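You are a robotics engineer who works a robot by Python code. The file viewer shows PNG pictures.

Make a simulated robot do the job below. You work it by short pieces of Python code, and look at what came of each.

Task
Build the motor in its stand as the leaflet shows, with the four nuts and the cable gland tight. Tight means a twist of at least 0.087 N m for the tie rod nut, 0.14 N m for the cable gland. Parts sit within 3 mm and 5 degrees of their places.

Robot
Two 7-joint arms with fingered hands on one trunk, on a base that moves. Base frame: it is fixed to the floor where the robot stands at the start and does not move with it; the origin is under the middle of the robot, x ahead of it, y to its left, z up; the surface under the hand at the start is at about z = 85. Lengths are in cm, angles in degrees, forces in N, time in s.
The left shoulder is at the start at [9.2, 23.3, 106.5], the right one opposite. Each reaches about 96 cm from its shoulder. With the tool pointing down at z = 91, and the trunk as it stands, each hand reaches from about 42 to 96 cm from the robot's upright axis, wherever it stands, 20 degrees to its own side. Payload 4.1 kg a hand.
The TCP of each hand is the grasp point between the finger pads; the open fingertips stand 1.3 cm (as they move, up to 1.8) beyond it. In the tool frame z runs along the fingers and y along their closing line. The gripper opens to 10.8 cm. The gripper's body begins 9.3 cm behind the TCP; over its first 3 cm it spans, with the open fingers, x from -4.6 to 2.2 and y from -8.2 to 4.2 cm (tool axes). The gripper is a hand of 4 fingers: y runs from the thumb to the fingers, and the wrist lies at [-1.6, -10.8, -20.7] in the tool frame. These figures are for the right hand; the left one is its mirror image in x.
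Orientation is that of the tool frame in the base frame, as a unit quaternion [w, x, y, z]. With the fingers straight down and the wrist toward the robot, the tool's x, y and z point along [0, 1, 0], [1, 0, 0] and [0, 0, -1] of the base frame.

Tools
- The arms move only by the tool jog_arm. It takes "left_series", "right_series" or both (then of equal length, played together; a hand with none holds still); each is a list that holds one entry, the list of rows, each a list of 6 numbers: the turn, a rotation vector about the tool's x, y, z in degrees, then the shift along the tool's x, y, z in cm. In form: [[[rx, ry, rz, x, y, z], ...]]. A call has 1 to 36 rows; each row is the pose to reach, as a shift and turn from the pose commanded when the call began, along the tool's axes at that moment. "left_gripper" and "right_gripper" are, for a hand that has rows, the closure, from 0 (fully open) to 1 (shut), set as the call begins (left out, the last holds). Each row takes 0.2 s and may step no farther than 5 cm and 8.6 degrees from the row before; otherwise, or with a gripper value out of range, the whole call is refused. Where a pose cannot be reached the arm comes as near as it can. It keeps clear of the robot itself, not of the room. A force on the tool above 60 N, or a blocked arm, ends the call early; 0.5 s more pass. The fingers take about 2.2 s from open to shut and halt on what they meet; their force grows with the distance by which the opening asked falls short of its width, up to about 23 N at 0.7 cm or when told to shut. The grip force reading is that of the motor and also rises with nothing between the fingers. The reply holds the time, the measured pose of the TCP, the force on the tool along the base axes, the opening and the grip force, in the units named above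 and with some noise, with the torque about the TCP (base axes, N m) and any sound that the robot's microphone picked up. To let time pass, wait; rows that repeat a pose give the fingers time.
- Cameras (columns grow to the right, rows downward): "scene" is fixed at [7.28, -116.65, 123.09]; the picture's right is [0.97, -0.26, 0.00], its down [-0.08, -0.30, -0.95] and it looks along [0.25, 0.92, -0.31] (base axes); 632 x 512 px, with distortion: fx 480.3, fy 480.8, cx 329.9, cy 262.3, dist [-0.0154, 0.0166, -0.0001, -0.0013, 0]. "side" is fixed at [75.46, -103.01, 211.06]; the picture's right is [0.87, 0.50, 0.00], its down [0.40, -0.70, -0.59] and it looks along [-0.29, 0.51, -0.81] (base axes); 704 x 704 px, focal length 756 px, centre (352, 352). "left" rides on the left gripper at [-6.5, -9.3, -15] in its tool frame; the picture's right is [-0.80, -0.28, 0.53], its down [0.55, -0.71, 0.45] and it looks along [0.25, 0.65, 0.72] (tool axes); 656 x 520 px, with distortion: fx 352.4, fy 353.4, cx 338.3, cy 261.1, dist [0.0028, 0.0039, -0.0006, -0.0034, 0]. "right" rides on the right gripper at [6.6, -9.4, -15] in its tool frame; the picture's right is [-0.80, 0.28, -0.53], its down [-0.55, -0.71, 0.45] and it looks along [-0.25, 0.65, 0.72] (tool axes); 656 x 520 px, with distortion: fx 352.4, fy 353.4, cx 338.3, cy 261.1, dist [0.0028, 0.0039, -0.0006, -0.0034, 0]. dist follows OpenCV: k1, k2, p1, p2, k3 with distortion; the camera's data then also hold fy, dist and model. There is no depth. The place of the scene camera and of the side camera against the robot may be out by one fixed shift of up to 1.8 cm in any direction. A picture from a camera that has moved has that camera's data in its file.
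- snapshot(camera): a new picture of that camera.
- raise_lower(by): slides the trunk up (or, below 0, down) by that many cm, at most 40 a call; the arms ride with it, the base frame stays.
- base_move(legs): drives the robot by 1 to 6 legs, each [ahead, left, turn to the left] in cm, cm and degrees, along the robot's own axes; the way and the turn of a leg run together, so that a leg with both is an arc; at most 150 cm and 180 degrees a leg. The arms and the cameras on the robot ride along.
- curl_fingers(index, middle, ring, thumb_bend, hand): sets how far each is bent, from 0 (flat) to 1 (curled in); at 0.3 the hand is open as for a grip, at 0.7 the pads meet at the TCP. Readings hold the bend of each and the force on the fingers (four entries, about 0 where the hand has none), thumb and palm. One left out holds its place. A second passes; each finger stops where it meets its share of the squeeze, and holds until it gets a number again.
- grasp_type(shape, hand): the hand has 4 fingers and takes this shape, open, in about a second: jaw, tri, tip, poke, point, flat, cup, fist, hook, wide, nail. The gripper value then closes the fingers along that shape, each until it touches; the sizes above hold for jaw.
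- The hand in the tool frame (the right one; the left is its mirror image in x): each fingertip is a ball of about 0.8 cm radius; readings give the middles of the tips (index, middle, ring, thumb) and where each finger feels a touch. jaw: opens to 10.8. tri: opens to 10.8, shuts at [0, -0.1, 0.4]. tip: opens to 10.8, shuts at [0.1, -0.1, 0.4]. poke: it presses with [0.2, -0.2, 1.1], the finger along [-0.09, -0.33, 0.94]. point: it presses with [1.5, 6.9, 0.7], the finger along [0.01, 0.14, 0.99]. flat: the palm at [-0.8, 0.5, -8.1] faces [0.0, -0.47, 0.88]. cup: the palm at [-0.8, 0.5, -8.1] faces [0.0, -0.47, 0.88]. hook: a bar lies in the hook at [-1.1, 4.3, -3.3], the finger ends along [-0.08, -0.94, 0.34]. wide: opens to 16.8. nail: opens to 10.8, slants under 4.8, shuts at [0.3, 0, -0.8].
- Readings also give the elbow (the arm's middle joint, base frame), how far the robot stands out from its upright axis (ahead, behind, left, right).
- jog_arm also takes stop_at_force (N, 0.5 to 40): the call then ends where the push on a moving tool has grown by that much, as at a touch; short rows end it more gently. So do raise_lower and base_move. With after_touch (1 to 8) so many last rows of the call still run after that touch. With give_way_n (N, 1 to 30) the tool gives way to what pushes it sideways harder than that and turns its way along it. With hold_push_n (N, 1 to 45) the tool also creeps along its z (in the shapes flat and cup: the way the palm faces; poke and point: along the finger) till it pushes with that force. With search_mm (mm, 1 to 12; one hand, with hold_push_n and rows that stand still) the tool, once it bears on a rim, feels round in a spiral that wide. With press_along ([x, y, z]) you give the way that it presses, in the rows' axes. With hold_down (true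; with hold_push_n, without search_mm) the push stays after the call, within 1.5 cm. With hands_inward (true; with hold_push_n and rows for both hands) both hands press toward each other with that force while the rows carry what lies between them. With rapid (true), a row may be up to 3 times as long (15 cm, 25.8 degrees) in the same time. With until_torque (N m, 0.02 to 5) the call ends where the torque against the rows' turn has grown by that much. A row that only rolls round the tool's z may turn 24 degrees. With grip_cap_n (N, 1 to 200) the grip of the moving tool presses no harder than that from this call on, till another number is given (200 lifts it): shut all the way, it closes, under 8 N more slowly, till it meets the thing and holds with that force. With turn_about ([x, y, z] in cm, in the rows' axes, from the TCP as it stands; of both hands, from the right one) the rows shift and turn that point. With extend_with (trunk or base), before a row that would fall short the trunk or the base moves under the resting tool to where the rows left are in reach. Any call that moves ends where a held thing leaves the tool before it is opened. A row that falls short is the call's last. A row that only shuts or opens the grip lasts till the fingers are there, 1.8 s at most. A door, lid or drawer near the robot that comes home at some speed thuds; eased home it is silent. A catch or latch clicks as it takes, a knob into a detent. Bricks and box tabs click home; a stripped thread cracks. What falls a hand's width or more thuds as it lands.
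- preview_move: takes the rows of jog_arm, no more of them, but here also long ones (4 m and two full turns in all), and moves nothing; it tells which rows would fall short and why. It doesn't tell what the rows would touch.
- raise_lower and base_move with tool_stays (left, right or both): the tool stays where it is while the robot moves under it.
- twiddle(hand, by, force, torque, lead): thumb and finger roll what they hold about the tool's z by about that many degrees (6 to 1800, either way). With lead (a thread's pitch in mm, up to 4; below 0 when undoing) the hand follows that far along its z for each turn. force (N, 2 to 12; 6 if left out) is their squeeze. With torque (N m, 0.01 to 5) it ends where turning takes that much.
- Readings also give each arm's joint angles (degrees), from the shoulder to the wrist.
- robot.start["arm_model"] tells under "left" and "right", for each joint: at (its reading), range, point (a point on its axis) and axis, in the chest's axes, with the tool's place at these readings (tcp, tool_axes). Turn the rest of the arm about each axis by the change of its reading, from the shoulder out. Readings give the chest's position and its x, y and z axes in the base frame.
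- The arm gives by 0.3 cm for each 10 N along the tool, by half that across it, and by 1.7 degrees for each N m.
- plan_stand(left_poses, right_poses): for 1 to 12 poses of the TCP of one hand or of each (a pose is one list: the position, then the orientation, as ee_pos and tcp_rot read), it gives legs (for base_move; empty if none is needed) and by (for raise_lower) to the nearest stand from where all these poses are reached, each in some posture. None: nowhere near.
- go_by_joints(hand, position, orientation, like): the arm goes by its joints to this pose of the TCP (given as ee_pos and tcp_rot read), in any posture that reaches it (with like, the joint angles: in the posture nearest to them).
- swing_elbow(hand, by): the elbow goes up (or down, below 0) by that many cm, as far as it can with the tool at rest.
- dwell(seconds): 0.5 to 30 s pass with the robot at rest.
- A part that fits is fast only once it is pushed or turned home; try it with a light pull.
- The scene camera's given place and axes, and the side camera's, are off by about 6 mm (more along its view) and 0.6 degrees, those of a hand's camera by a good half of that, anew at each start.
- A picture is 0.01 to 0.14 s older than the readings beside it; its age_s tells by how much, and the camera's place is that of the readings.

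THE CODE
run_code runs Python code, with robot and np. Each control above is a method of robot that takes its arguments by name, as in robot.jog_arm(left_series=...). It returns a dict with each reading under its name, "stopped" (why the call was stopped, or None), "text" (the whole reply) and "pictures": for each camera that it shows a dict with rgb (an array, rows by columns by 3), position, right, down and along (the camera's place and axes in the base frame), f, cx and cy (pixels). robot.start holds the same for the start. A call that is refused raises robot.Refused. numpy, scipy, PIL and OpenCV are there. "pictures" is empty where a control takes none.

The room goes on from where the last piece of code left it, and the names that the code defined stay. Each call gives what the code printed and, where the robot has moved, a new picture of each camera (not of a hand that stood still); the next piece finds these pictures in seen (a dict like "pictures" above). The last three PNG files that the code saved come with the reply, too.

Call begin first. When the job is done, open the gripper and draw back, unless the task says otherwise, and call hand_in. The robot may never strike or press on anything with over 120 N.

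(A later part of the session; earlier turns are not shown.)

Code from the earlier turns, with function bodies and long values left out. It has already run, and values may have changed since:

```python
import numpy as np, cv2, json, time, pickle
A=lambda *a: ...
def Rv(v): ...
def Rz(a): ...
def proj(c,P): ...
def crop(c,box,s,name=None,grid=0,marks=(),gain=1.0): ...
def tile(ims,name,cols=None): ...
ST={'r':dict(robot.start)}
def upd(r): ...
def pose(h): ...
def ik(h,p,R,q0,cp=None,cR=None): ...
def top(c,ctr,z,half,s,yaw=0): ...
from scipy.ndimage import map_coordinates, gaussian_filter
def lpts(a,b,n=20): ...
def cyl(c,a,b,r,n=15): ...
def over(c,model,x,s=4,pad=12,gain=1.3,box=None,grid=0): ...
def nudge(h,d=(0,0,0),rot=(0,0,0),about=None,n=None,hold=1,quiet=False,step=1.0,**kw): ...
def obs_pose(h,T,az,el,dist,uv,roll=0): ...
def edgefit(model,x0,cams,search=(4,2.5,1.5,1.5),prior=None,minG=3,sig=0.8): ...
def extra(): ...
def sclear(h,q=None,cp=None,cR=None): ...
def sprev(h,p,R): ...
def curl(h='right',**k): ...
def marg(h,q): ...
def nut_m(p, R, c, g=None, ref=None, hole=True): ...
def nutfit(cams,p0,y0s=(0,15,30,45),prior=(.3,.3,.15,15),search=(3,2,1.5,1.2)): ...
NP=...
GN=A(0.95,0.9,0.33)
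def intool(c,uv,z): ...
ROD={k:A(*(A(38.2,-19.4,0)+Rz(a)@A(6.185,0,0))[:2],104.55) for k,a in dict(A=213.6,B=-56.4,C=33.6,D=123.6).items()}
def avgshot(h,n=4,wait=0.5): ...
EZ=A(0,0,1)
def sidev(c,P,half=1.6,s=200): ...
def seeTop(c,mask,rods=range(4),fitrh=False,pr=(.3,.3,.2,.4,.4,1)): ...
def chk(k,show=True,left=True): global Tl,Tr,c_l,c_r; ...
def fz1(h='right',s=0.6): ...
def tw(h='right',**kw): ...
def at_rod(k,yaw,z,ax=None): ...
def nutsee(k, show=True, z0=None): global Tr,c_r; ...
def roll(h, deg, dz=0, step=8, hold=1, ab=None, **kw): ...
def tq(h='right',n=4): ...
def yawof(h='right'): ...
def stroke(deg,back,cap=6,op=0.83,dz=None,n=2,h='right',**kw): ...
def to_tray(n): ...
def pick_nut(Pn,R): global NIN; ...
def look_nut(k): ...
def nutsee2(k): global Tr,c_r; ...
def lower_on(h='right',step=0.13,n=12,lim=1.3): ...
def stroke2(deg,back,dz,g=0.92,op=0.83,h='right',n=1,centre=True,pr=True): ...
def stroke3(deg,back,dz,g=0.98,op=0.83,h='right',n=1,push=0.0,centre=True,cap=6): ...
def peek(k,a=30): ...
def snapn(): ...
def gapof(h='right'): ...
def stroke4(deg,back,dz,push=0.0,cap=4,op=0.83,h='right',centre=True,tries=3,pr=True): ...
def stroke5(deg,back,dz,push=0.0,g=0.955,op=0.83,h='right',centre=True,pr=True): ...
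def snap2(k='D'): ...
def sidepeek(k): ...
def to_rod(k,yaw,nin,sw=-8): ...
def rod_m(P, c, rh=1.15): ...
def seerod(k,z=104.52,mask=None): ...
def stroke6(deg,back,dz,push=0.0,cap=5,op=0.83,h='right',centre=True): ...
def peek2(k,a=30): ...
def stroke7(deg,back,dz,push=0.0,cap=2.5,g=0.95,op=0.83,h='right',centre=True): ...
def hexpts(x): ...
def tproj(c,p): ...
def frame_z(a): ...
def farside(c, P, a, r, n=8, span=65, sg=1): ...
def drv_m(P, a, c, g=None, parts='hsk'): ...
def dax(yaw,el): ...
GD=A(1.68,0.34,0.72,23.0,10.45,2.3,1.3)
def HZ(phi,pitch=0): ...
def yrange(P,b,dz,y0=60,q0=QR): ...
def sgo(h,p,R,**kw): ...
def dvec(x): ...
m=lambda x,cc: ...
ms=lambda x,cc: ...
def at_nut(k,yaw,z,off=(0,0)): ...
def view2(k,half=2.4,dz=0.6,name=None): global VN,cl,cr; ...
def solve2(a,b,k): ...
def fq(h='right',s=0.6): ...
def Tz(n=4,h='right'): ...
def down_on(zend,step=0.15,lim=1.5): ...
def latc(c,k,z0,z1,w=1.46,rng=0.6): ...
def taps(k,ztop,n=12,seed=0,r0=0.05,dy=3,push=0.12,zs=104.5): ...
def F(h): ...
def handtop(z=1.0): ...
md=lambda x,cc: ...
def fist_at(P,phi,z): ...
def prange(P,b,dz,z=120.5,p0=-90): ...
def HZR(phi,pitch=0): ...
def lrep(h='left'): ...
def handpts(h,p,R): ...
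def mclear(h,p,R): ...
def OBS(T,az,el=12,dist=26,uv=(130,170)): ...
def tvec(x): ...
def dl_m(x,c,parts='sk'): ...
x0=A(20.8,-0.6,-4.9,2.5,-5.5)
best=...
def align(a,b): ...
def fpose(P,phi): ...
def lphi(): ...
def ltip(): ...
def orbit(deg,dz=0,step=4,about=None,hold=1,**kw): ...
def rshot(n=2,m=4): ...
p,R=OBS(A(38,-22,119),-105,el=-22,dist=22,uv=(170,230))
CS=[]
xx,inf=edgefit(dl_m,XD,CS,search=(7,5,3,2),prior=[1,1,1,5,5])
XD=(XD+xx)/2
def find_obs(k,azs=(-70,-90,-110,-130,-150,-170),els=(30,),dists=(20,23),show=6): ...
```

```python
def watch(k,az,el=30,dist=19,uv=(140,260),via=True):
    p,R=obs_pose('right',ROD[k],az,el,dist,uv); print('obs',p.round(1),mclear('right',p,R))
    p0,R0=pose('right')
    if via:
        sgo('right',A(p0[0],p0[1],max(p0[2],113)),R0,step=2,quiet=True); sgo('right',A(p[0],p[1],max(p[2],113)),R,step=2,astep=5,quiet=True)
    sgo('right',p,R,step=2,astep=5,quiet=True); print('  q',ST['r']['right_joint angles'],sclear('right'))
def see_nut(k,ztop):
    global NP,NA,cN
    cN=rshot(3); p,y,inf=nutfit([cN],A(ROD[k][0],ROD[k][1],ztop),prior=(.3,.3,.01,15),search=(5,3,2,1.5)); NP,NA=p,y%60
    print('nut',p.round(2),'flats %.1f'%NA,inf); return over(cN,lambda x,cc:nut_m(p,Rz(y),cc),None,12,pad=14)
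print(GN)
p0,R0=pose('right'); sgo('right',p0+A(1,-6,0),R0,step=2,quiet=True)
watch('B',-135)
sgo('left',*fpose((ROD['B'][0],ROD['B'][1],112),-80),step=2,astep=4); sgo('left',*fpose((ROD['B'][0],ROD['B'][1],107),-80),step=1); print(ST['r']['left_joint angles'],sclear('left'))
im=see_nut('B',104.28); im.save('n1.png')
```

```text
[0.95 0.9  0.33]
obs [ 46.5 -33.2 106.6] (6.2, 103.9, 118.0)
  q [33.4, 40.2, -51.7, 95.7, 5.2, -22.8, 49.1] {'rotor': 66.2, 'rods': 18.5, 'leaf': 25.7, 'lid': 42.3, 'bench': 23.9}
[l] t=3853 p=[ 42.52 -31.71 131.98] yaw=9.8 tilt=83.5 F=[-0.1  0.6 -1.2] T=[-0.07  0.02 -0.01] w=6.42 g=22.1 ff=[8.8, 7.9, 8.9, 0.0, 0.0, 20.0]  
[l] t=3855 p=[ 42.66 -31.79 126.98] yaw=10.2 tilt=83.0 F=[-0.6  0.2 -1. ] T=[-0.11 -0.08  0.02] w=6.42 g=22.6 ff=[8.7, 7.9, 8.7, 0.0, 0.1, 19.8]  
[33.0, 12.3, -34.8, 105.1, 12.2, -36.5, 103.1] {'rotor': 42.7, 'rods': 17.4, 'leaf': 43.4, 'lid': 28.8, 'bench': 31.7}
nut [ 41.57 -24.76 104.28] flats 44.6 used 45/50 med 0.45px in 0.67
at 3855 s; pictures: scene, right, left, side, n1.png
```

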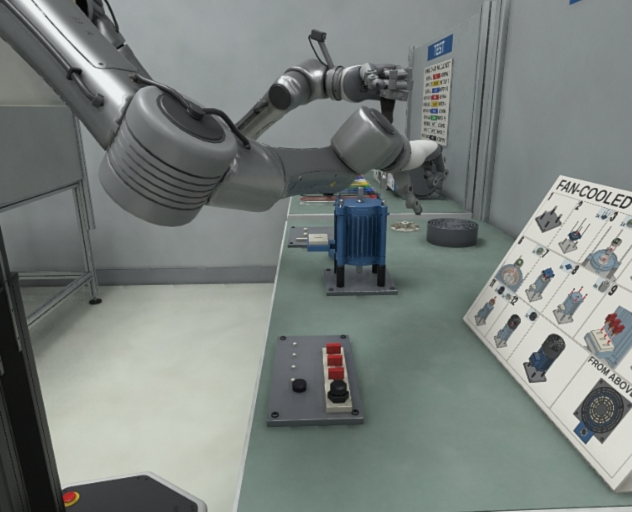

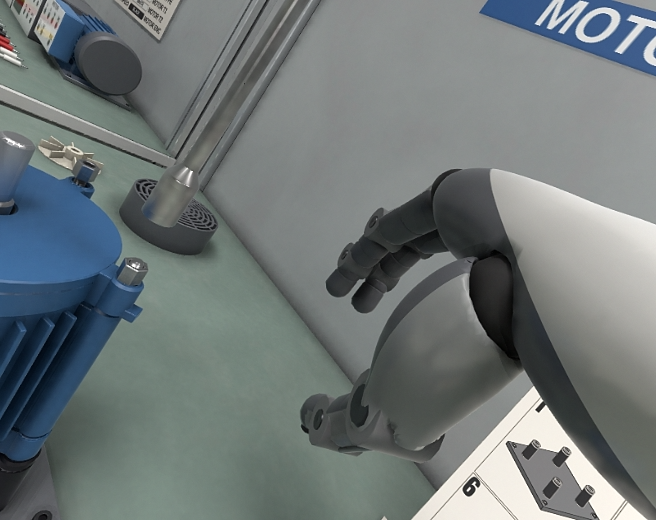

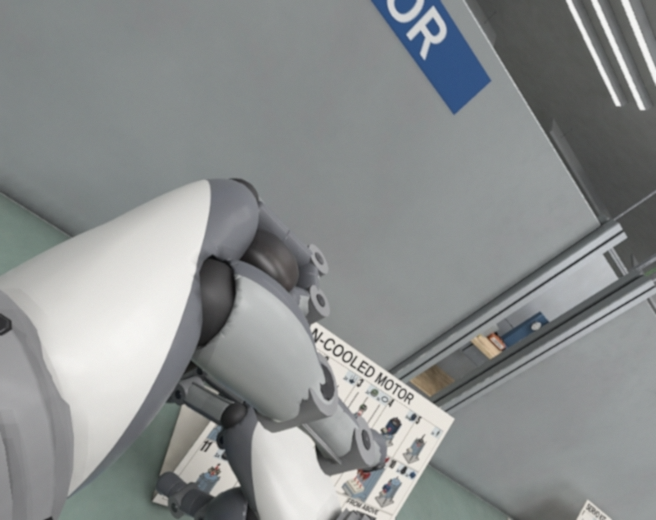

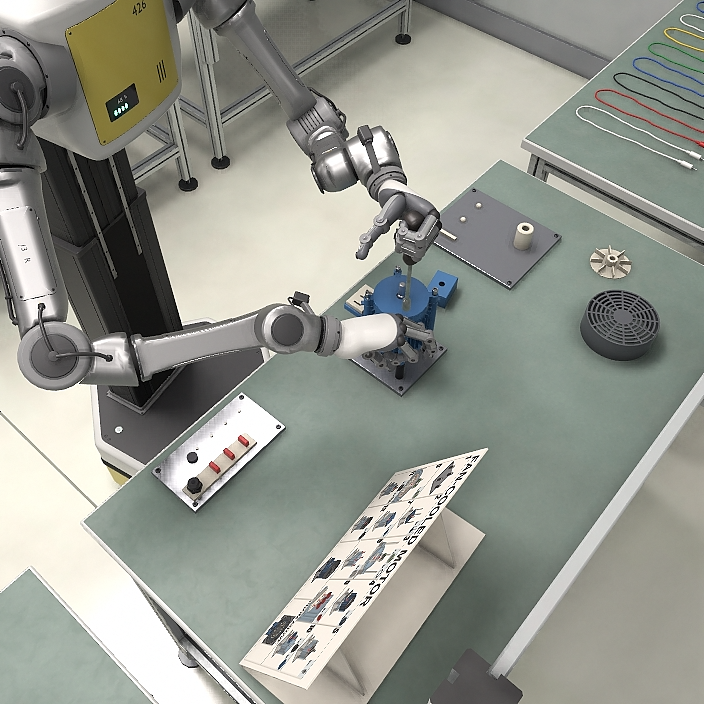

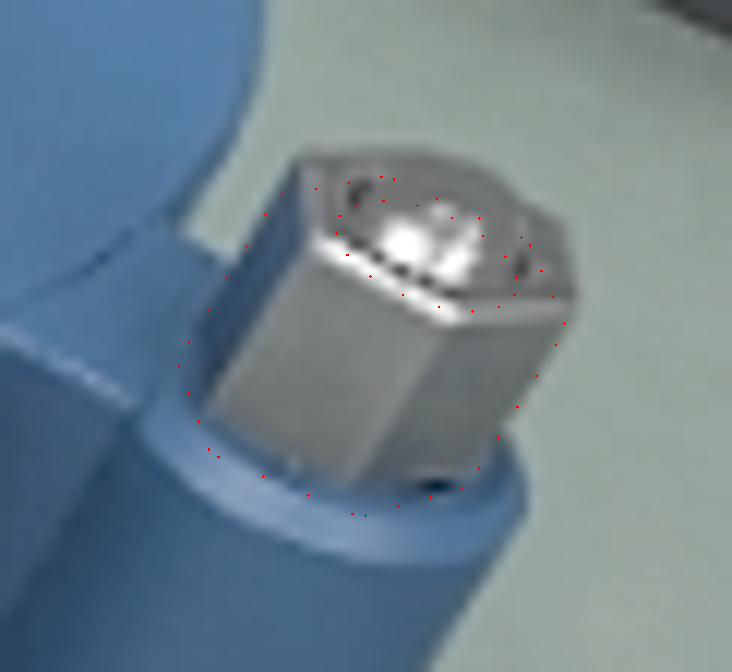

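```python
def nut_s(p,y,c,ref,h=0.9,af=0.95):
    rp,ry=ref; rc=af/np.sqrt(3); v=Rz(-ry)@(c['position']-rp); R=Rz(y); o=[]
    V_=[p+R@Rz(60*k-30)@A(rc,0,0) for k in range(7)]; dn=-EZ*h
    vis=[(Rz(60*k)@A(1,0,0))@v>0.6 for k in range(6)]
    for k in range(6):
        if vis[k]: o.append(lpts(V_[k]+dn*0.97,V_[k+1]+dn*0.97,6))
        else:
            a_,b_=V_[k]+dn*0.04,V_[k+1]+dn*0.04
            if vis[k-1]: o.append(lpts(a_,(a_+b_)/2,3))
            elif vis[(k+1)%6]: o.append(lpts((a_+b_)/2,b_,3))
        if vis[k] or vis[k-1]: o.append(lpts(V_[k]+dn*0.2,V_[k]+dn*0.85,6))
    return o
def see_nut(k,ztop,c=None,y0s=(0,10,20,30,40,50)):
    global NP,NA,cN
    cN=rshot(3) if c is None else c; best=None
    d=ROD[k]-cN['position']; d[2]=0; d/=np.linalg.norm(d)
    for y0 in y0s:
      for s in (-0.3,0,0.3):
        p=A(ROD[k][0],ROD[k][1],ztop)+d*s; y=y0
        for it in range(2):
            m_=lambda x,cc,p=p,y=y:nut_s(p+A(x[0],x[1],0),y+x[2],cc,(p,y))
            x,inf=edgefit(m_,np.zeros(3),[cN],search=(3,2,1.2) if it==0 else (1.5,1.2),prior=[.3,.3,15],minG=5); p=p+A(x[0],x[1],0); y=y+x[2]
        n0,n1=[int(v) for v in inf.split()[1].split('/')]; sc=n0/n1*float(inf.split()[-1])-float(inf.split()[3][:-2])*0.5
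        if best is None or sc>best[0]: best=(sc,p,y,inf)
    _,NP,y,inf=best; NA=y%60; print('nut',NP.round(2),'flats %.1f'%NA,inf)
    return over(cN,lambda x,cc:nut_s(NP,y,cc,(NP,y)),None,12,pad=14)
def sock_m(P,a,c):
    return cyl(c,P+a*0.15,P+a*1.7,GD[2],10)+[farside(c,P+a*0.03,a,GD[2]-0.02,9,62,-1)]+cyl(c,P+a*3.0,P+a*8.5,GD[1],8)
def see_sock(z=None,n=2,show=False):
    global cS
    cS=rshot(n); cS={**cN,'rgb':cS['rgb'],'lp':cS['lp'],'lR':cS['lR']}; cS.pop('_I',None)
    P0=cS['lp']+cS['lR']@XD[:3]+SO; a0=cS['lR']@tvec(XD[3:])
    if z is not None: P0[2]=z
    d=P0-cS['position']; d[2]=0; d/=np.linalg.norm(d); u=A(d[1],-d[0],0)
    m_=lambda x,cc:sock_m(P0+A(x[0],x[1],0),(a0+u*x[2])/np.linalg.norm(a0+u*x[2]),cc)
    x,inf=edgefit(m_,np.zeros(3),[cS],search=(6,4,2.5,1.5),prior=[.5,.5,.05],minG=3); P=P0+A(x[0],x[1],0); e=P-NP
    print('  sock',P.round(2),'off lat %.2f dep %.2f'%(e@u,e@d),'tilt %.1f'%np.degrees(x[2]+a0@u),inf)
    return P,(over(cS,m_,x,6,box=(*(proj(cS,NP)-A(45,90)),*(proj(cS,NP)+A(75,35)))) if show else None)
SO=np.zeros(3)
im=see_nut('B',104.28,cN); P,im2=see_sock(show=True); tile([im,im2],'n2.png')
```

```text
nut [ 41.57 -24.74 104.28] flats 36.6 used 43/48 med 0.23px in 0.70
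  sock [ 41.37 -24.62 106.98] off lat -0.23 dep -0.06 tilt 1.5 used 44/45 med 0.11px in 0.84
at 3856 s; pictures: scene, side, n2.png
```

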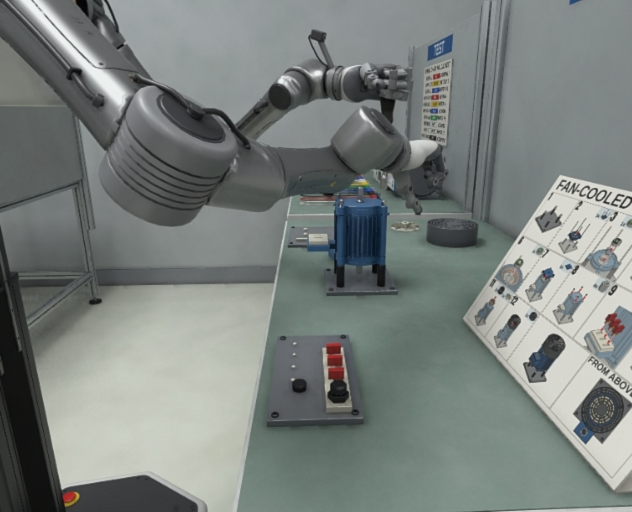

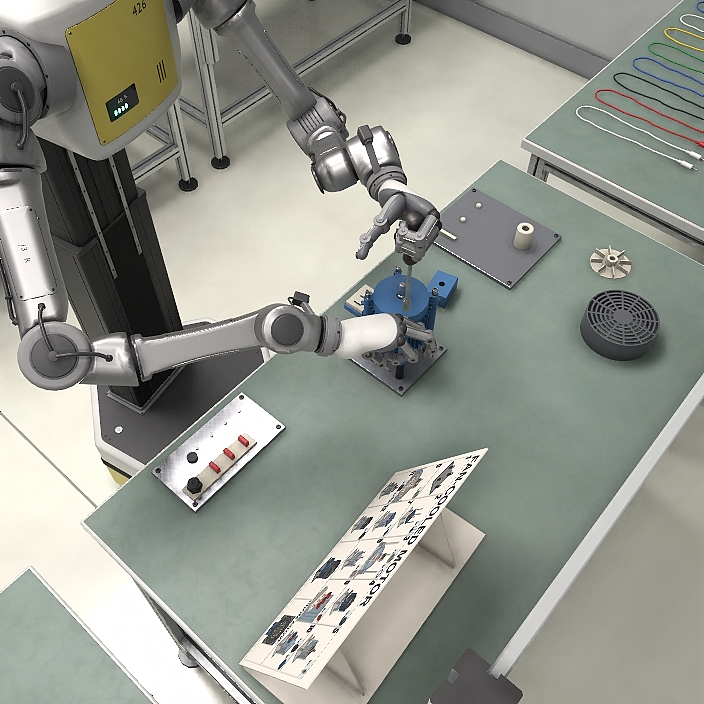

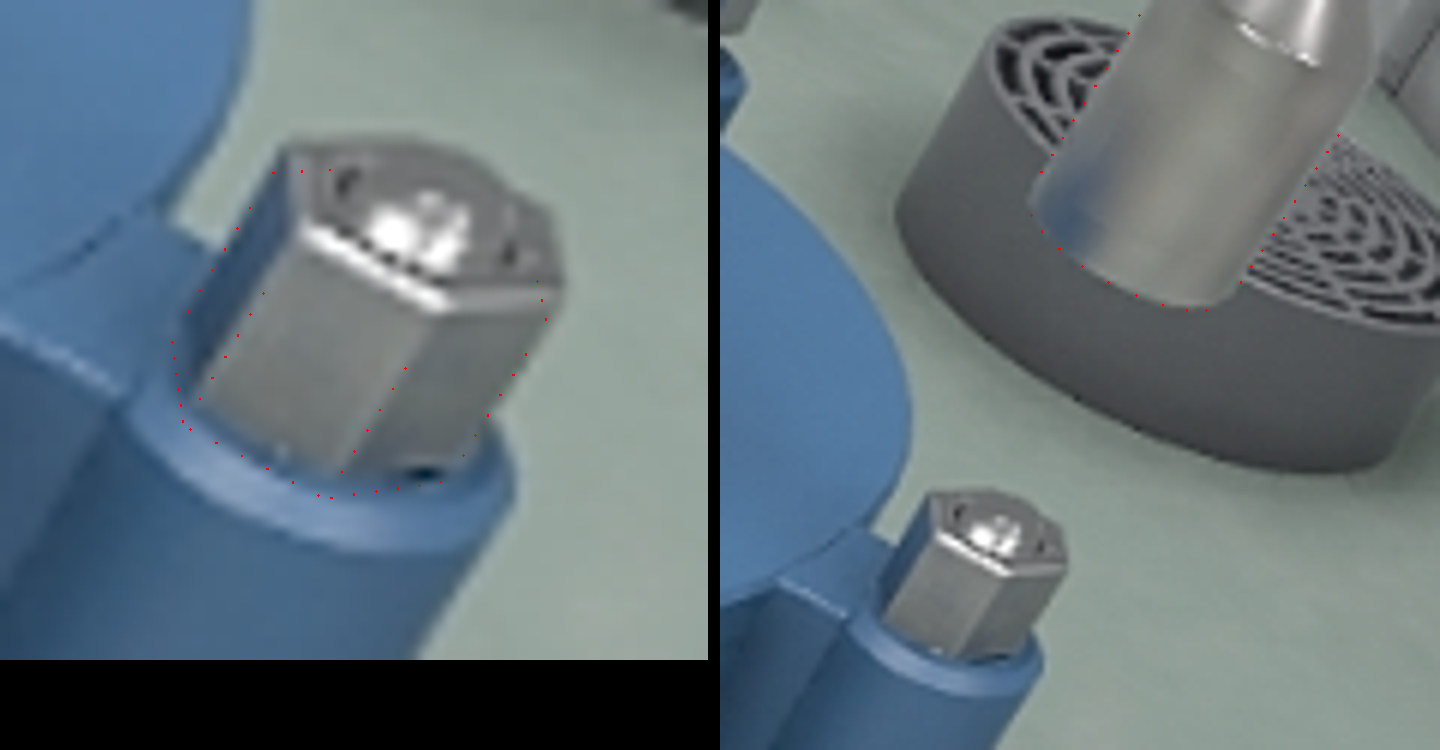

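```python
d=NP-cN['position']; d[2]=0; d/=np.linalg.norm(d); NP=NP+d*0.17+A(d[1],-d[0],0)*0.01
orbit(lphi()+105.4); print(lphi())
P,_=see_sock(); e=NP-P; nudge('left',(e[0],e[1],-1.9),step=0.4,quiet=True,hold=2)
for i in range(2):
    P,im=see_sock(show=True); e=NP-P
    if np.hypot(*e[:2])<0.04: break
    nudge('left',(e[0],e[1],0),n=2,quiet=True,hold=2)
def lq(s=0.6):
    r=upd(robot.dwell(seconds=s)); f=A(r['left_mean force']); print('   tip',ltip().round(2),'phi %.1f'%lphi(),'F',f,'ff',r['left_finger forces'],extra()); return f
lq(); P,im=see_sock(show=True); im.save('n3.png')
```

```text
-105.79161713147471
  sock [ 41.16 -24.84 107.13] off lat -0.23 dep -0.53 tilt 1.5 used 43/45 med 0.25px in 0.86
  sock [ 42.79 -23.85 105.19] off lat 0.22 dep 1.32 tilt -2.3 used 26/45 med 0.80px in 0.46
  sock [ 41.04 -25.16 105.01] off lat -0.09 dep -0.84 tilt 0.1 used 26/45 med 0.53px in 0.50
   tip [ 41.8 -24.6 105.1] phi -105.8 F [ 0.04  0.23 -1.11] ff [8.7, 7.7, 8.9, 0.0, 0.0, 19.4] 
  sock [ 41.48 -24.79 105.1 ] off lat -0.04 dep -0.26 tilt -0.2 used 20/45 med 0.44px in 0.60
at 3864 s; pictures: scene, left, side, n3.png
```

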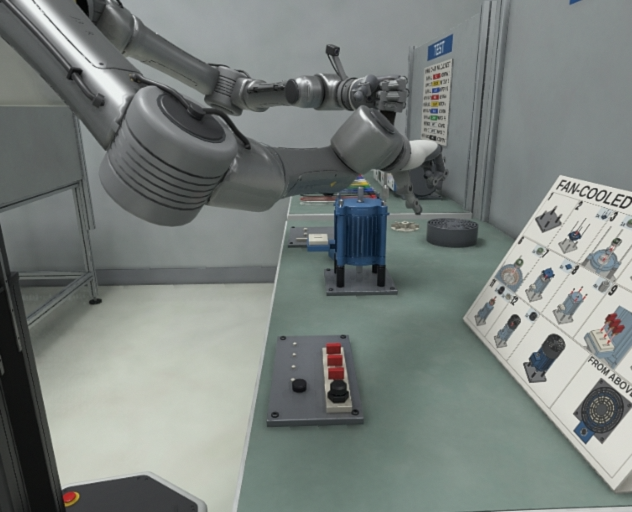

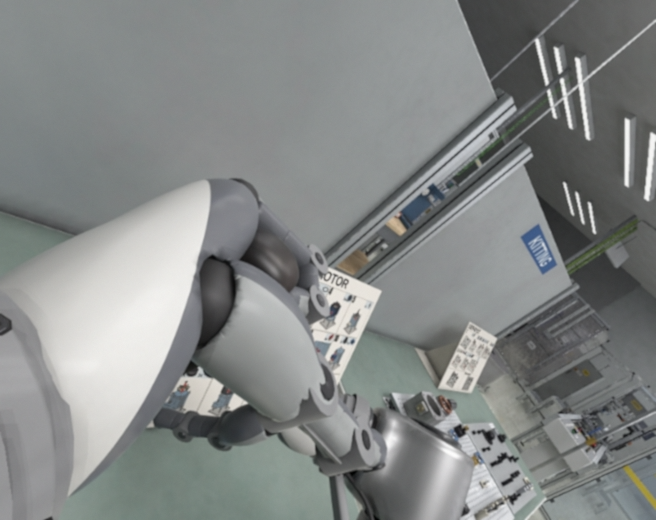

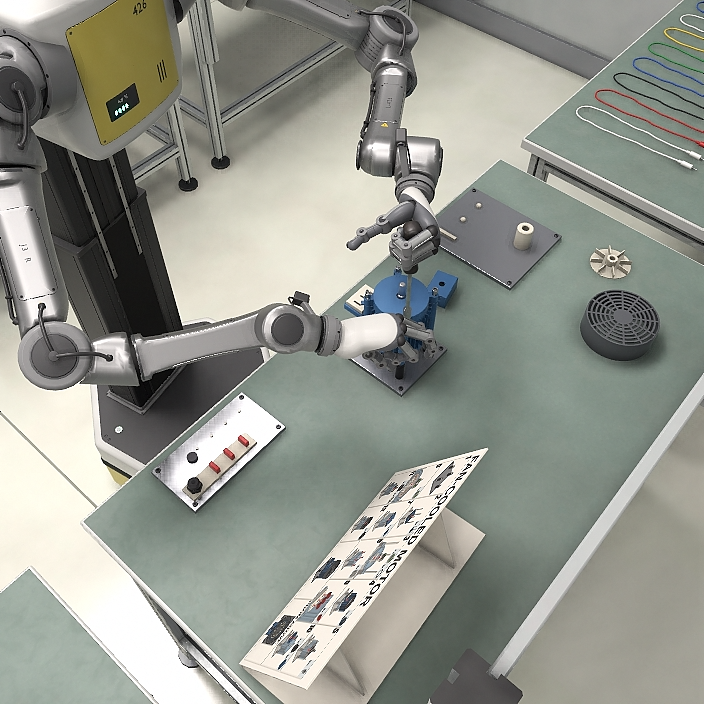

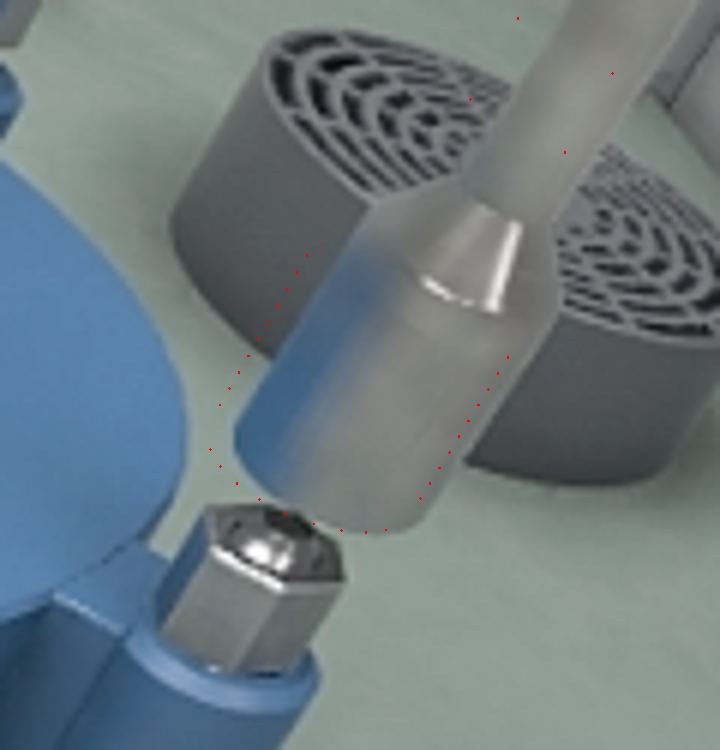

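```python
from scipy.ndimage import gaussian_filter
def gradimg(c,sig=0.6):
    I=c['rgb'].astype(float); gx=np.stack([gaussian_filter(I[...,j],sig,order=(0,1)) for j in range(3)],-1); gy=np.stack([gaussian_filter(I[...,j],sig,order=(1,0)) for j in range(3)],-1); return gx,gy
def escore(c,cur,gi,cap=10):
    P=np.vstack([a for a,b in cur]); T=np.vstack([b for a,b in cur]); u=proj(c,P); t=proj(c,P+T*0.01)-u; t/=np.linalg.norm(t,axis=1)[:,None]
    S=lambda g:np.stack([map_coordinates(g[...,j],[u[:,1],u[:,0]],order=1,mode='nearest') for j in range(3)],-1)
    gx,gy=S(gi[0]),S(gi[1]); gn=np.linalg.norm(-t[:,1:2]*gx+t[:,0:1]*gy,axis=1); gt=np.linalg.norm(t[:,0:1]*gx+t[:,1:2]*gy,axis=1)
    g=np.maximum(gn-gt,0); return (g/(g+cap)).mean()
def see_sock(z=None,n=2,show=False,rl=0.7,rd=1.2):
    global cS
    c=rshot(n); cS={**cN,'rgb':c['rgb']}; cS.pop('_I',None); gi=gradimg(cS)
    P0=c['lp']+c['lR']@XD[:3]; a0=c['lR']@tvec(XD[3:])
    if z is not None: P0[2]=z
    d=P0-cS['position']; d[2]=0; d/=np.linalg.norm(d); u=A(d[1],-d[0],0)
    side=lambda P:cyl(cS,P+a0*0.2,P+a0*1.6,GD[2],12); rim=lambda P:[farside(cS,P+a0*0.02,a0,GD[2]-0.01,14,66,-1)]
    ls=np.arange(-rl,rl,0.02); l=ls[np.argmax([escore(cS,side(P0+u*v),gi) for v in ls])]
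    ds=np.arange(-rd,rd,0.03); sc=[escore(cS,rim(P0+u*l+d*v),gi) for v in ds]; dd=ds[np.argmax(sc)]
    ls=l+np.arange(-.06,.061,0.01); s2=[escore(cS,side(P0+u*v+d*dd),gi) for v in ls]; l=ls[np.argmax(s2)]
    P=P0+u*l+d*dd; e=P-NP
    print('  sock',P.round(2),'off lat %.2f dep %.2f'%(e@u,e@d),'score %.2f %.2f'%(max(s2),max(sc)))
    return P,(over(cS,lambda x,cc:side(P)+rim(P),None,8,box=(*(proj(cS,NP)-A(30,55)),*(proj(cS,NP)+A(55,30)))) if show else None)
P,im=see_sock(show=True); im.save('n4.png')
```

```text
sock [ 41.68 -24.78 105.1 ] off lat 0.10 dep -0.11 score 0.61 0.72
at 3865 s; pictures: scene, side, n4.png
```

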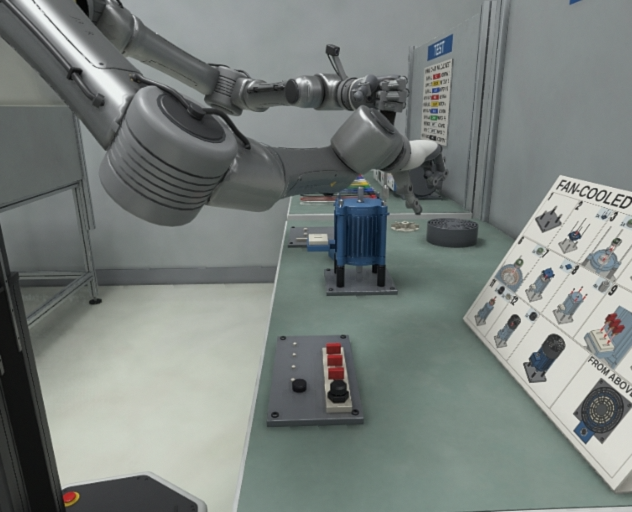

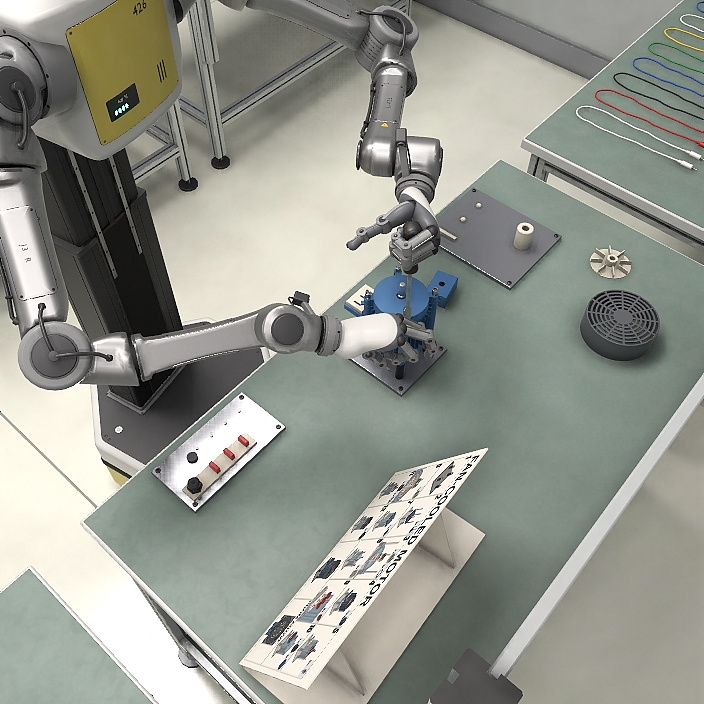

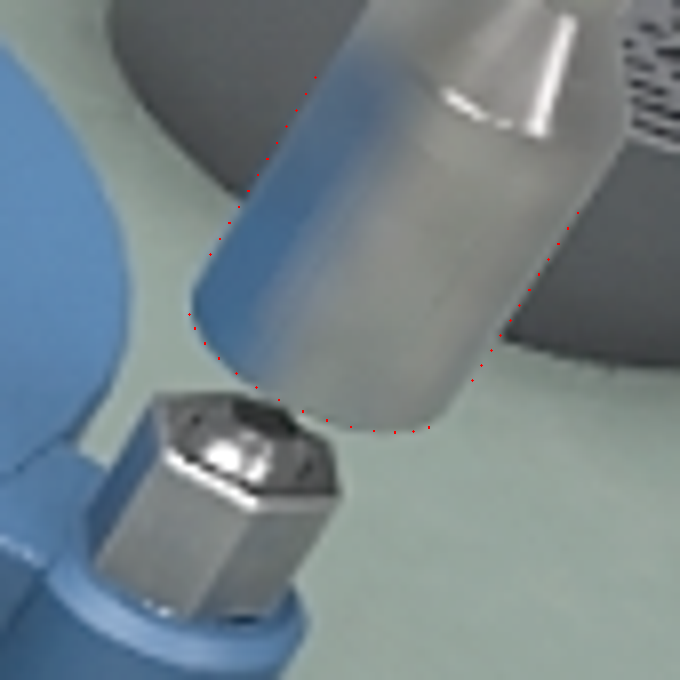

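```python
GD[2]=0.725
def ud():
    d=NP-cN['position']; d[2]=0; d/=np.linalg.norm(d); return A(d[1],-d[0],0),d
def ldown(n=12,step=0.12,lim=1.2,f0=A(0,0,-1.05)):
    for i in range(n):
        nudge('left',(0,0,-step),n=2,quiet=True); f=lq()
        if f[2]-f0[2]>lim or np.hypot(*(f-f0)[:2])>1.5: return True
    return False
u,d=ud(); nudge('left',-0.10*u+0.15*d+A(0,0,-0.4),n=3,quiet=True,hold=2); P,_=see_sock()
print(ldown(12)); P,im=see_sock(z=NP[2],show=True); im.save('n5.png')
```

```text
sock [ 41.46 -25.36 104.69] off lat 0.35 dep -0.68 score 0.26 0.33
   tip [ 41.82 -24.48 104.62] phi -105.8 F [ 0.17 -0.38 -1.  ] ff [2.1, 8.6, 3.8, 0.0, 0.0, 11.8] 
   tip [ 41.88 -24.37 104.43] phi -105.8 F [-0.51  0.43 -1.05] ff [2.7, 10.3, 4.0, 0.1, 0.0, 13.7] 
   tip [ 41.99 -24.29 104.34] phi -105.8 F [-0.24  0.35 -1.3 ] ff [2.7, 10.3, 4.0, 0.0, 0.0, 13.8] 
   tip [ 41.93 -24.45 104.2 ] phi -105.8 F [ 0.24  0.62 -1.22] ff [2.6, 10.4, 4.0, 0.1, 0.1, 13.8] 
   tip [ 41.93 -24.47 104.14] phi -105.8 F [-0.12 -0.15 -1.39] ff [2.6, 10.3, 4.0, 0.0, 0.0, 13.8] 
   tip [ 42.07 -24.41 103.92] phi -105.8 F [ 0.21 -0.18 -1.  ] ff [2.7, 10.1, 4.0, 0.0, 0.0, 13.9] 
   tip [ 41.98 -24.44 103.91] phi -105.8 F [ 0.38  0.15 -1.21] ff [2.6, 10.3, 4.0, 0.0, 0.0, 13.9] 
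   tip [ 41.79 -24.49 103.75] phi -105.7 F [ 0.4   0.32 -0.57] ff [2.7, 10.3, 4.1, 0.0, 0.0, 14.0] 
   tip [ 41.8  -24.53 103.71] phi -105.7 F [0.   0.34 3.14] ff [2.9, 10.3, 4.1, 0.0, 0.1, 14.6] 
True
  sock [ 42.11 -25.05 104.28] off lat 0.59 dep -0.01 score 0.27 0.25
at 3880 s; pictures: scene, left, side, n5.png
```

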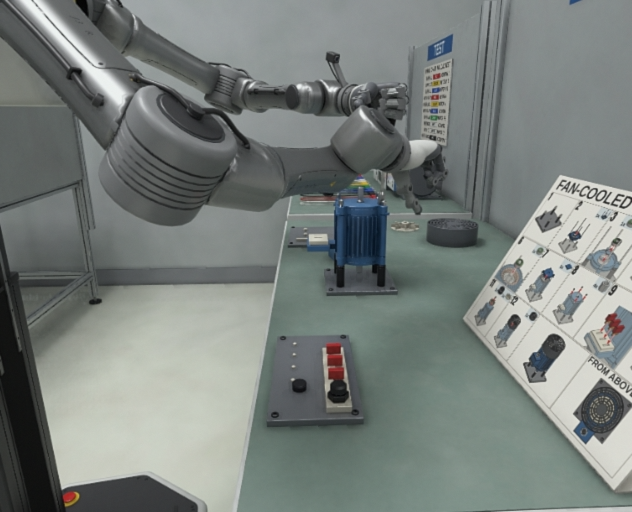

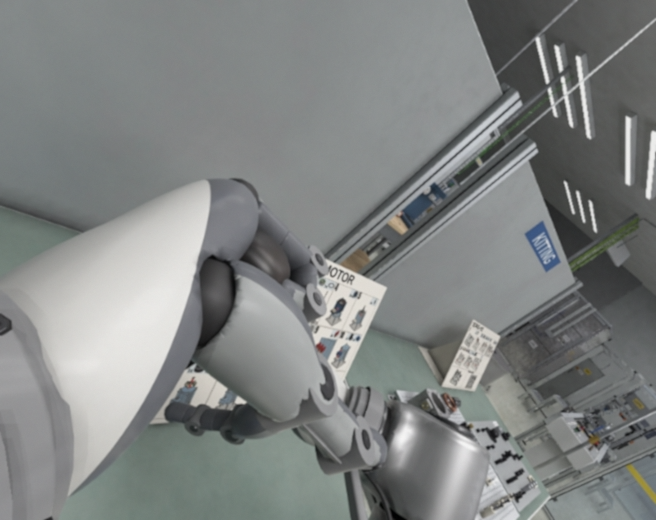

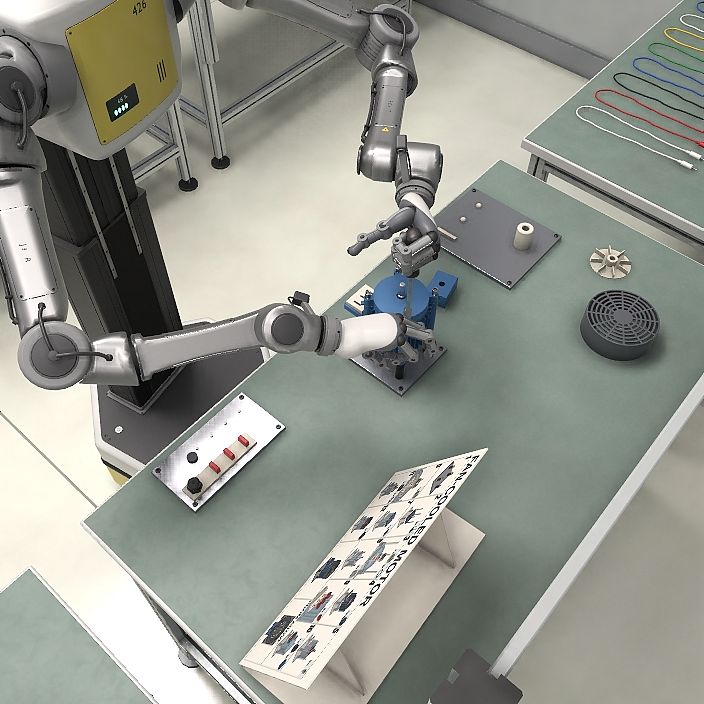

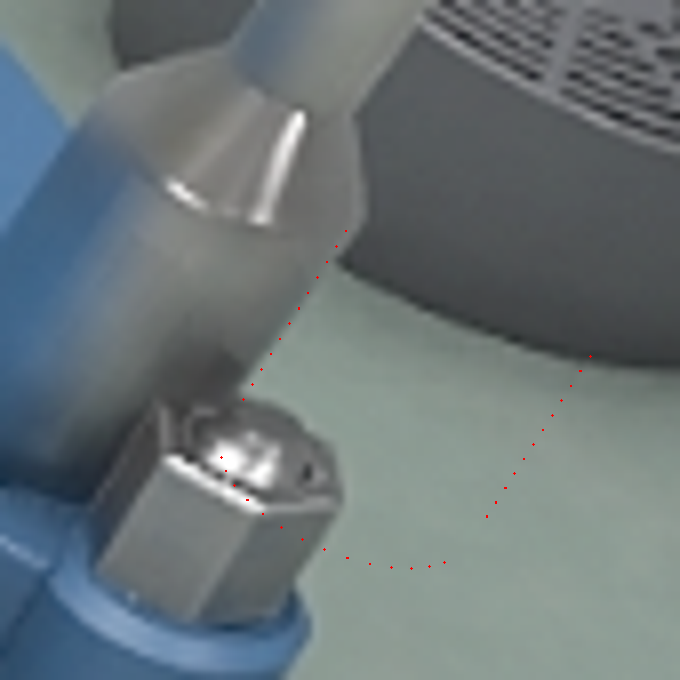

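```python
nudge('left',(0,0,1.5),step=0.3,quiet=True); r=lrep(); nudge('left',(0,0,2.5),step=1,quiet=True)
c1=rshot(); curl('left',index=1.0,middle=1.0,ring=1.0); r=lrep(); c2=rshot()
tile([sidev(c,A(41.6,-24.6,113),8,40) for c in (c1,c2)]+[crop(avgshot('left',2),(180,190,380,390),3.2,gain=1.8)],'n6.png')
```

```text
bend [1.0, 0.99, 0.97, 0.16] ff [0.5, 8.7, 4.4, 0.1, 0.0, 12.3] F [0.01, -0.14, -1.07] T [-0.1, 0.02, -0.03] 
    tips [[-0.5, -0.47, -6.19], [1.02, -0.78, -6.07], [2.6, -1.19, -6.3], [0.75, -5.6, 0.12]] 
    touch [[-0.51, -0.35, -6.54], [1.03, -0.6, -6.21], [2.59, -0.99, -6.24], None] 
 bend [1.0, 1.0, 1.0, 0.16] ff [1.4, 8.1, 12.2, 0.1, 0.0, 18.1] F [-0.12, -0.07, -0.83] T [-0.08, 0.04, -0.02] 
    tips [[-0.57, -0.62, -6.31], [1.02, -0.85, -6.18], [2.67, -1.25, -6.82], [0.75, -5.6, 0.12]] 
    touch [[-0.63, -0.34, -6.44], [1.05, -0.73, -6.29], [2.72, -1.19, -6.88], None]
at 3886 s; pictures: scene, left, side, n6.png
```

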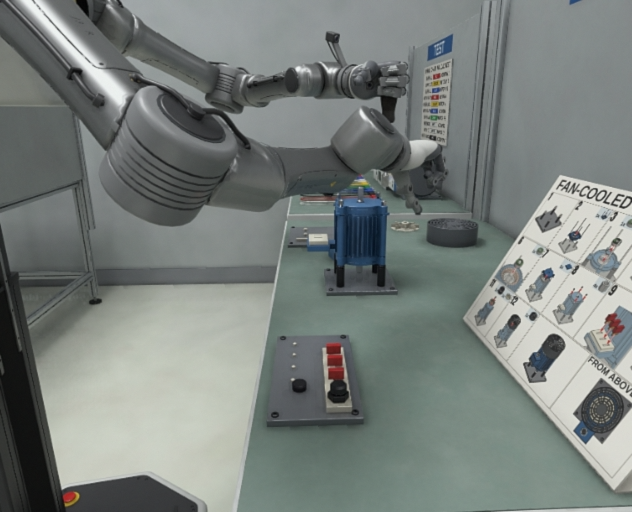

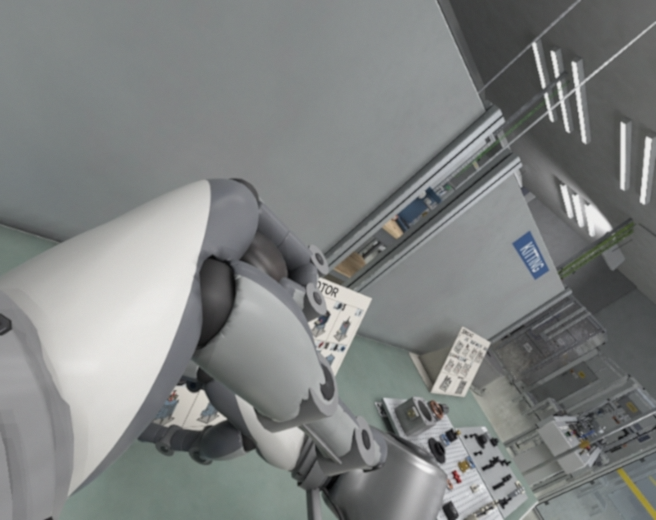

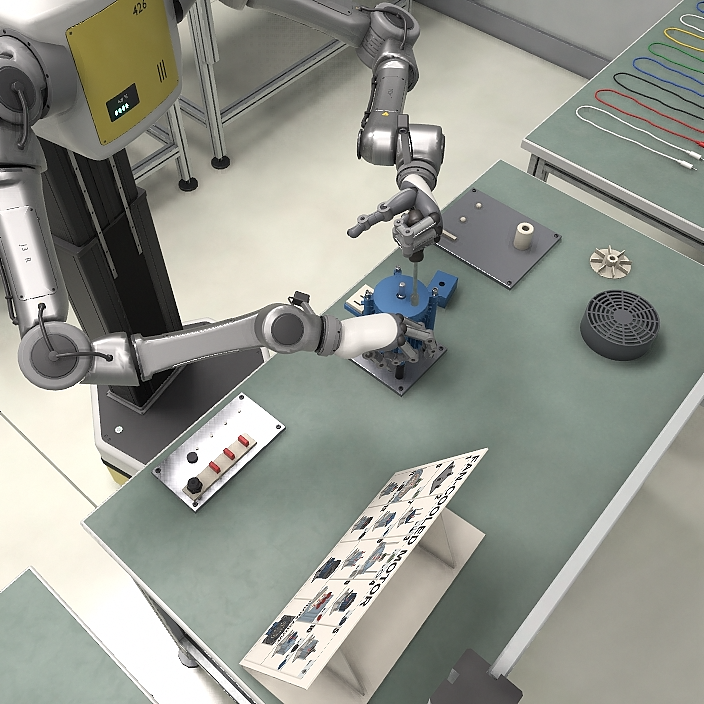

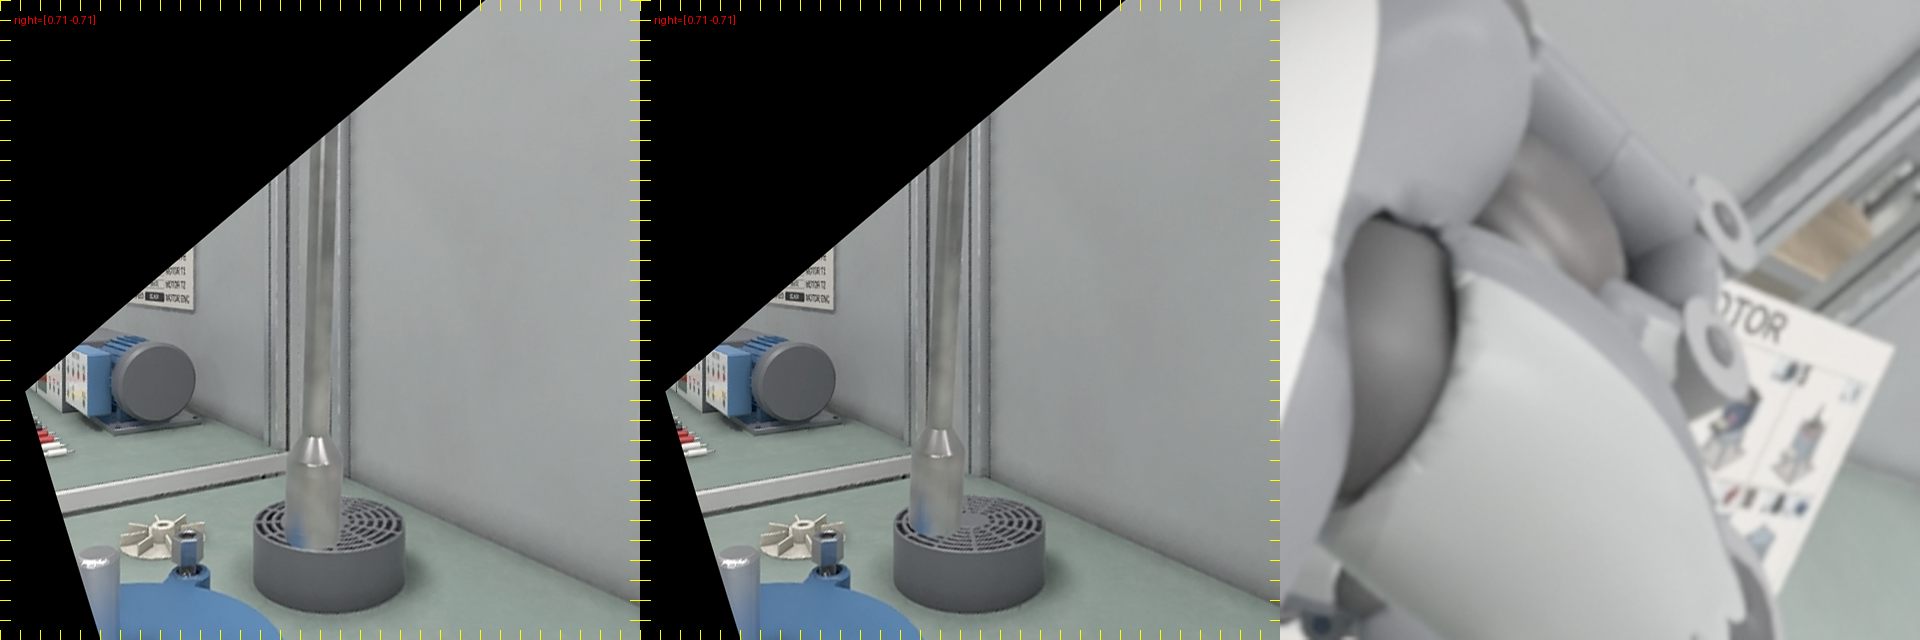

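```python
nudge('left',(0,0,3),step=1.5,quiet=True)
sgo('left',*fpose((49,-1,110),-90),step=2,astep=4)
sgo('left',*fpose((49,-1,88),-90),step=2); print(sclear('left'),ST['r']['left_joint angles'])
p,R=obs_pose('right',A(49,-1,100),-75,18,38,(170,230)); print(p,mclear('right',p,R)); sprev('right',p,R)
r=nudge('left',(0,0,-3.5),step=0.25,stop_at_force=2); lq()
```

```text
[l] t=3891 p=[ 48.69  -8.07 130.15] yaw=0.0 tilt=82.8 F=[ 0.1  0.5 -1.5] T=[-0.07 -0.02  0.05] w=6.79 g=19.7 ff=[1.5, 8.1, 12.2, 0.0, 0.1, 17.8]  
[l] t=3894 p=[ 48.92  -8.56 108.03] yaw=-0.0 tilt=83.1 F=[ 0.9  0.5 -0.6] T=[-0.03  0.02 -0.04] w=6.79 g=19.6 ff=[1.5, 8.2, 12.2, 0.0, 0.1, 17.7]  
{'rotor': 17.7, 'rods': 18.7, 'leaf': 52.8, 'lid': 14.8, 'bench': 17.6} [55.4, 46.9, -92.4, 71.9, 60.6, 36.5, 98.9]
[ 63.46 -19.2  106.11] (15.2, 103.2, 116.2)
   right q [  78.   13. -144.   24.   76.   77.   54.] e18.36 {'rotor': 59.9, 'rods': 16.0, 'leaf': 13.5, 'lid': 41.0, 'bench': 26.2}
[l] t=3897 p=[ 48.9   -8.43 105.64] yaw=0.1 tilt=83.1 F=[-0.7  0.   0.1] T=[-0.1   0.01  0.01] w=6.79 g=20.1 ff=[1.5, 8.1, 12.5, 0.1, 0.0, 17.9] STOP:stopped in row 12 (left hand): the force on the tool changed by as much as was asked 
   tip [49.24 -1.1  85.61] phi -89.8 F [ 0.07 -0.04 -1.3 ] ff [1.5, 8.2, 12.4, 0.1, 0.0, 17.9]
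at 3898 s; pictures: scene, left, side
```

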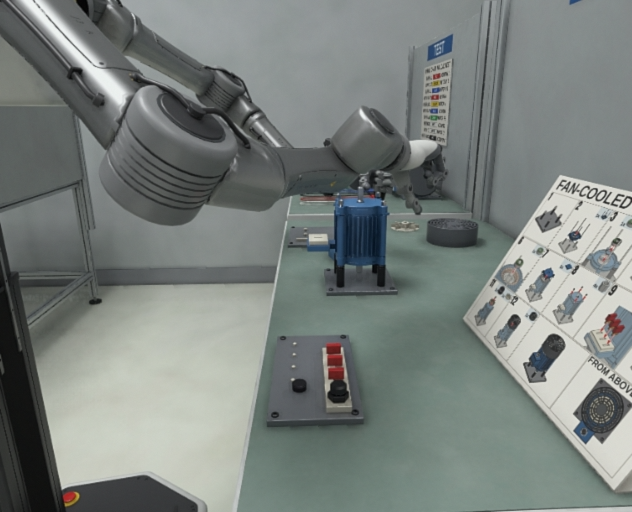

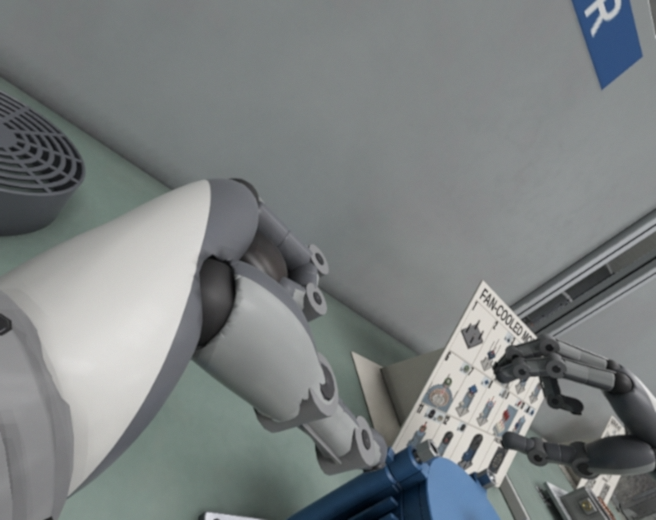

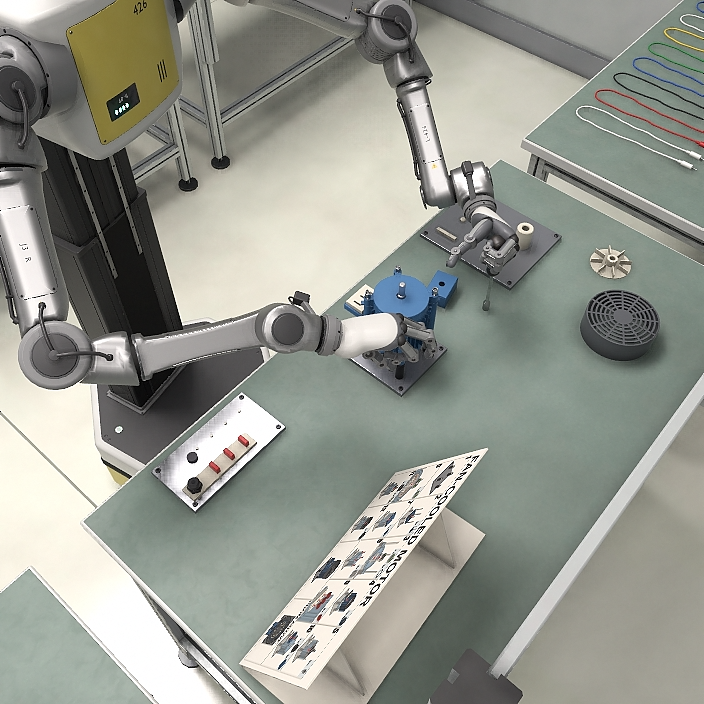

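```python
ldown(4,0.1,0.8)
curl('left',index=0.92,middle=0.92,ring=0.92); r=lrep()
for i in range(4):
    nudge('left',(0,0,-0.75),step=0.25,quiet=True); f=lq()
    if np.linalg.norm(f)>6: break
r=lrep()
```

```text
tip [49.22 -1.03 85.55] phi -89.9 F [ 0.   -0.11  2.61] ff [1.5, 8.1, 12.8, 0.1, 0.0, 18.4] 
 bend [0.92, 0.92, 0.92, 0.14] ff [0.1, 0.0, 0.2, 0.1, 0.1, 0.1] F [-0.3, 0.05, 0.11] T [-0.01, 0.0, -0.02] 
    tips [[-0.46, -1.64, -4.61], [1.1, -1.4, -4.75], [2.65, -1.78, -5.19], [0.7, -5.7, 0.2]] 
    touch None 
   tip [49.3  -1.18 84.65] phi -89.9 F [-0.23  0.24 -0.01] ff [0.0, 0.0, 0.0, 0.1, 0.0, 0.0] 
   tip [49.23 -1.25 83.98] phi -89.9 F [0.04 0.15 0.08] ff [0.0, 0.0, 0.2, 0.1, 0.0, 0.0] 
   tip [49.24 -1.28 83.08] phi -89.9 F [-0.18  0.24  0.22] ff [0.1, 0.1, 0.1, 0.0, 0.0, 0.0] 
   tip [49.29 -1.22 82.37] phi -89.9 F [ 0.24 -0.42  0.3 ] ff [0.0, 0.0, 0.0, 0.0, 0.1, 0.0] 
 bend [0.92, 0.92, 0.92, 0.14] ff [0.1, 0.1, 0.1, 0.0, 0.1, 0.0] F [-0.22, -0.09, -0.09] T [-0.03, -0.01, 0.02] 
    tips [[-0.46, -1.64, -4.61], [1.1, -1.4, -4.75], [2.65, -1.78, -5.19], [0.7, -5.7, 0.2]] 
    touch None
at 3908 s; pictures: scene, left, side
```

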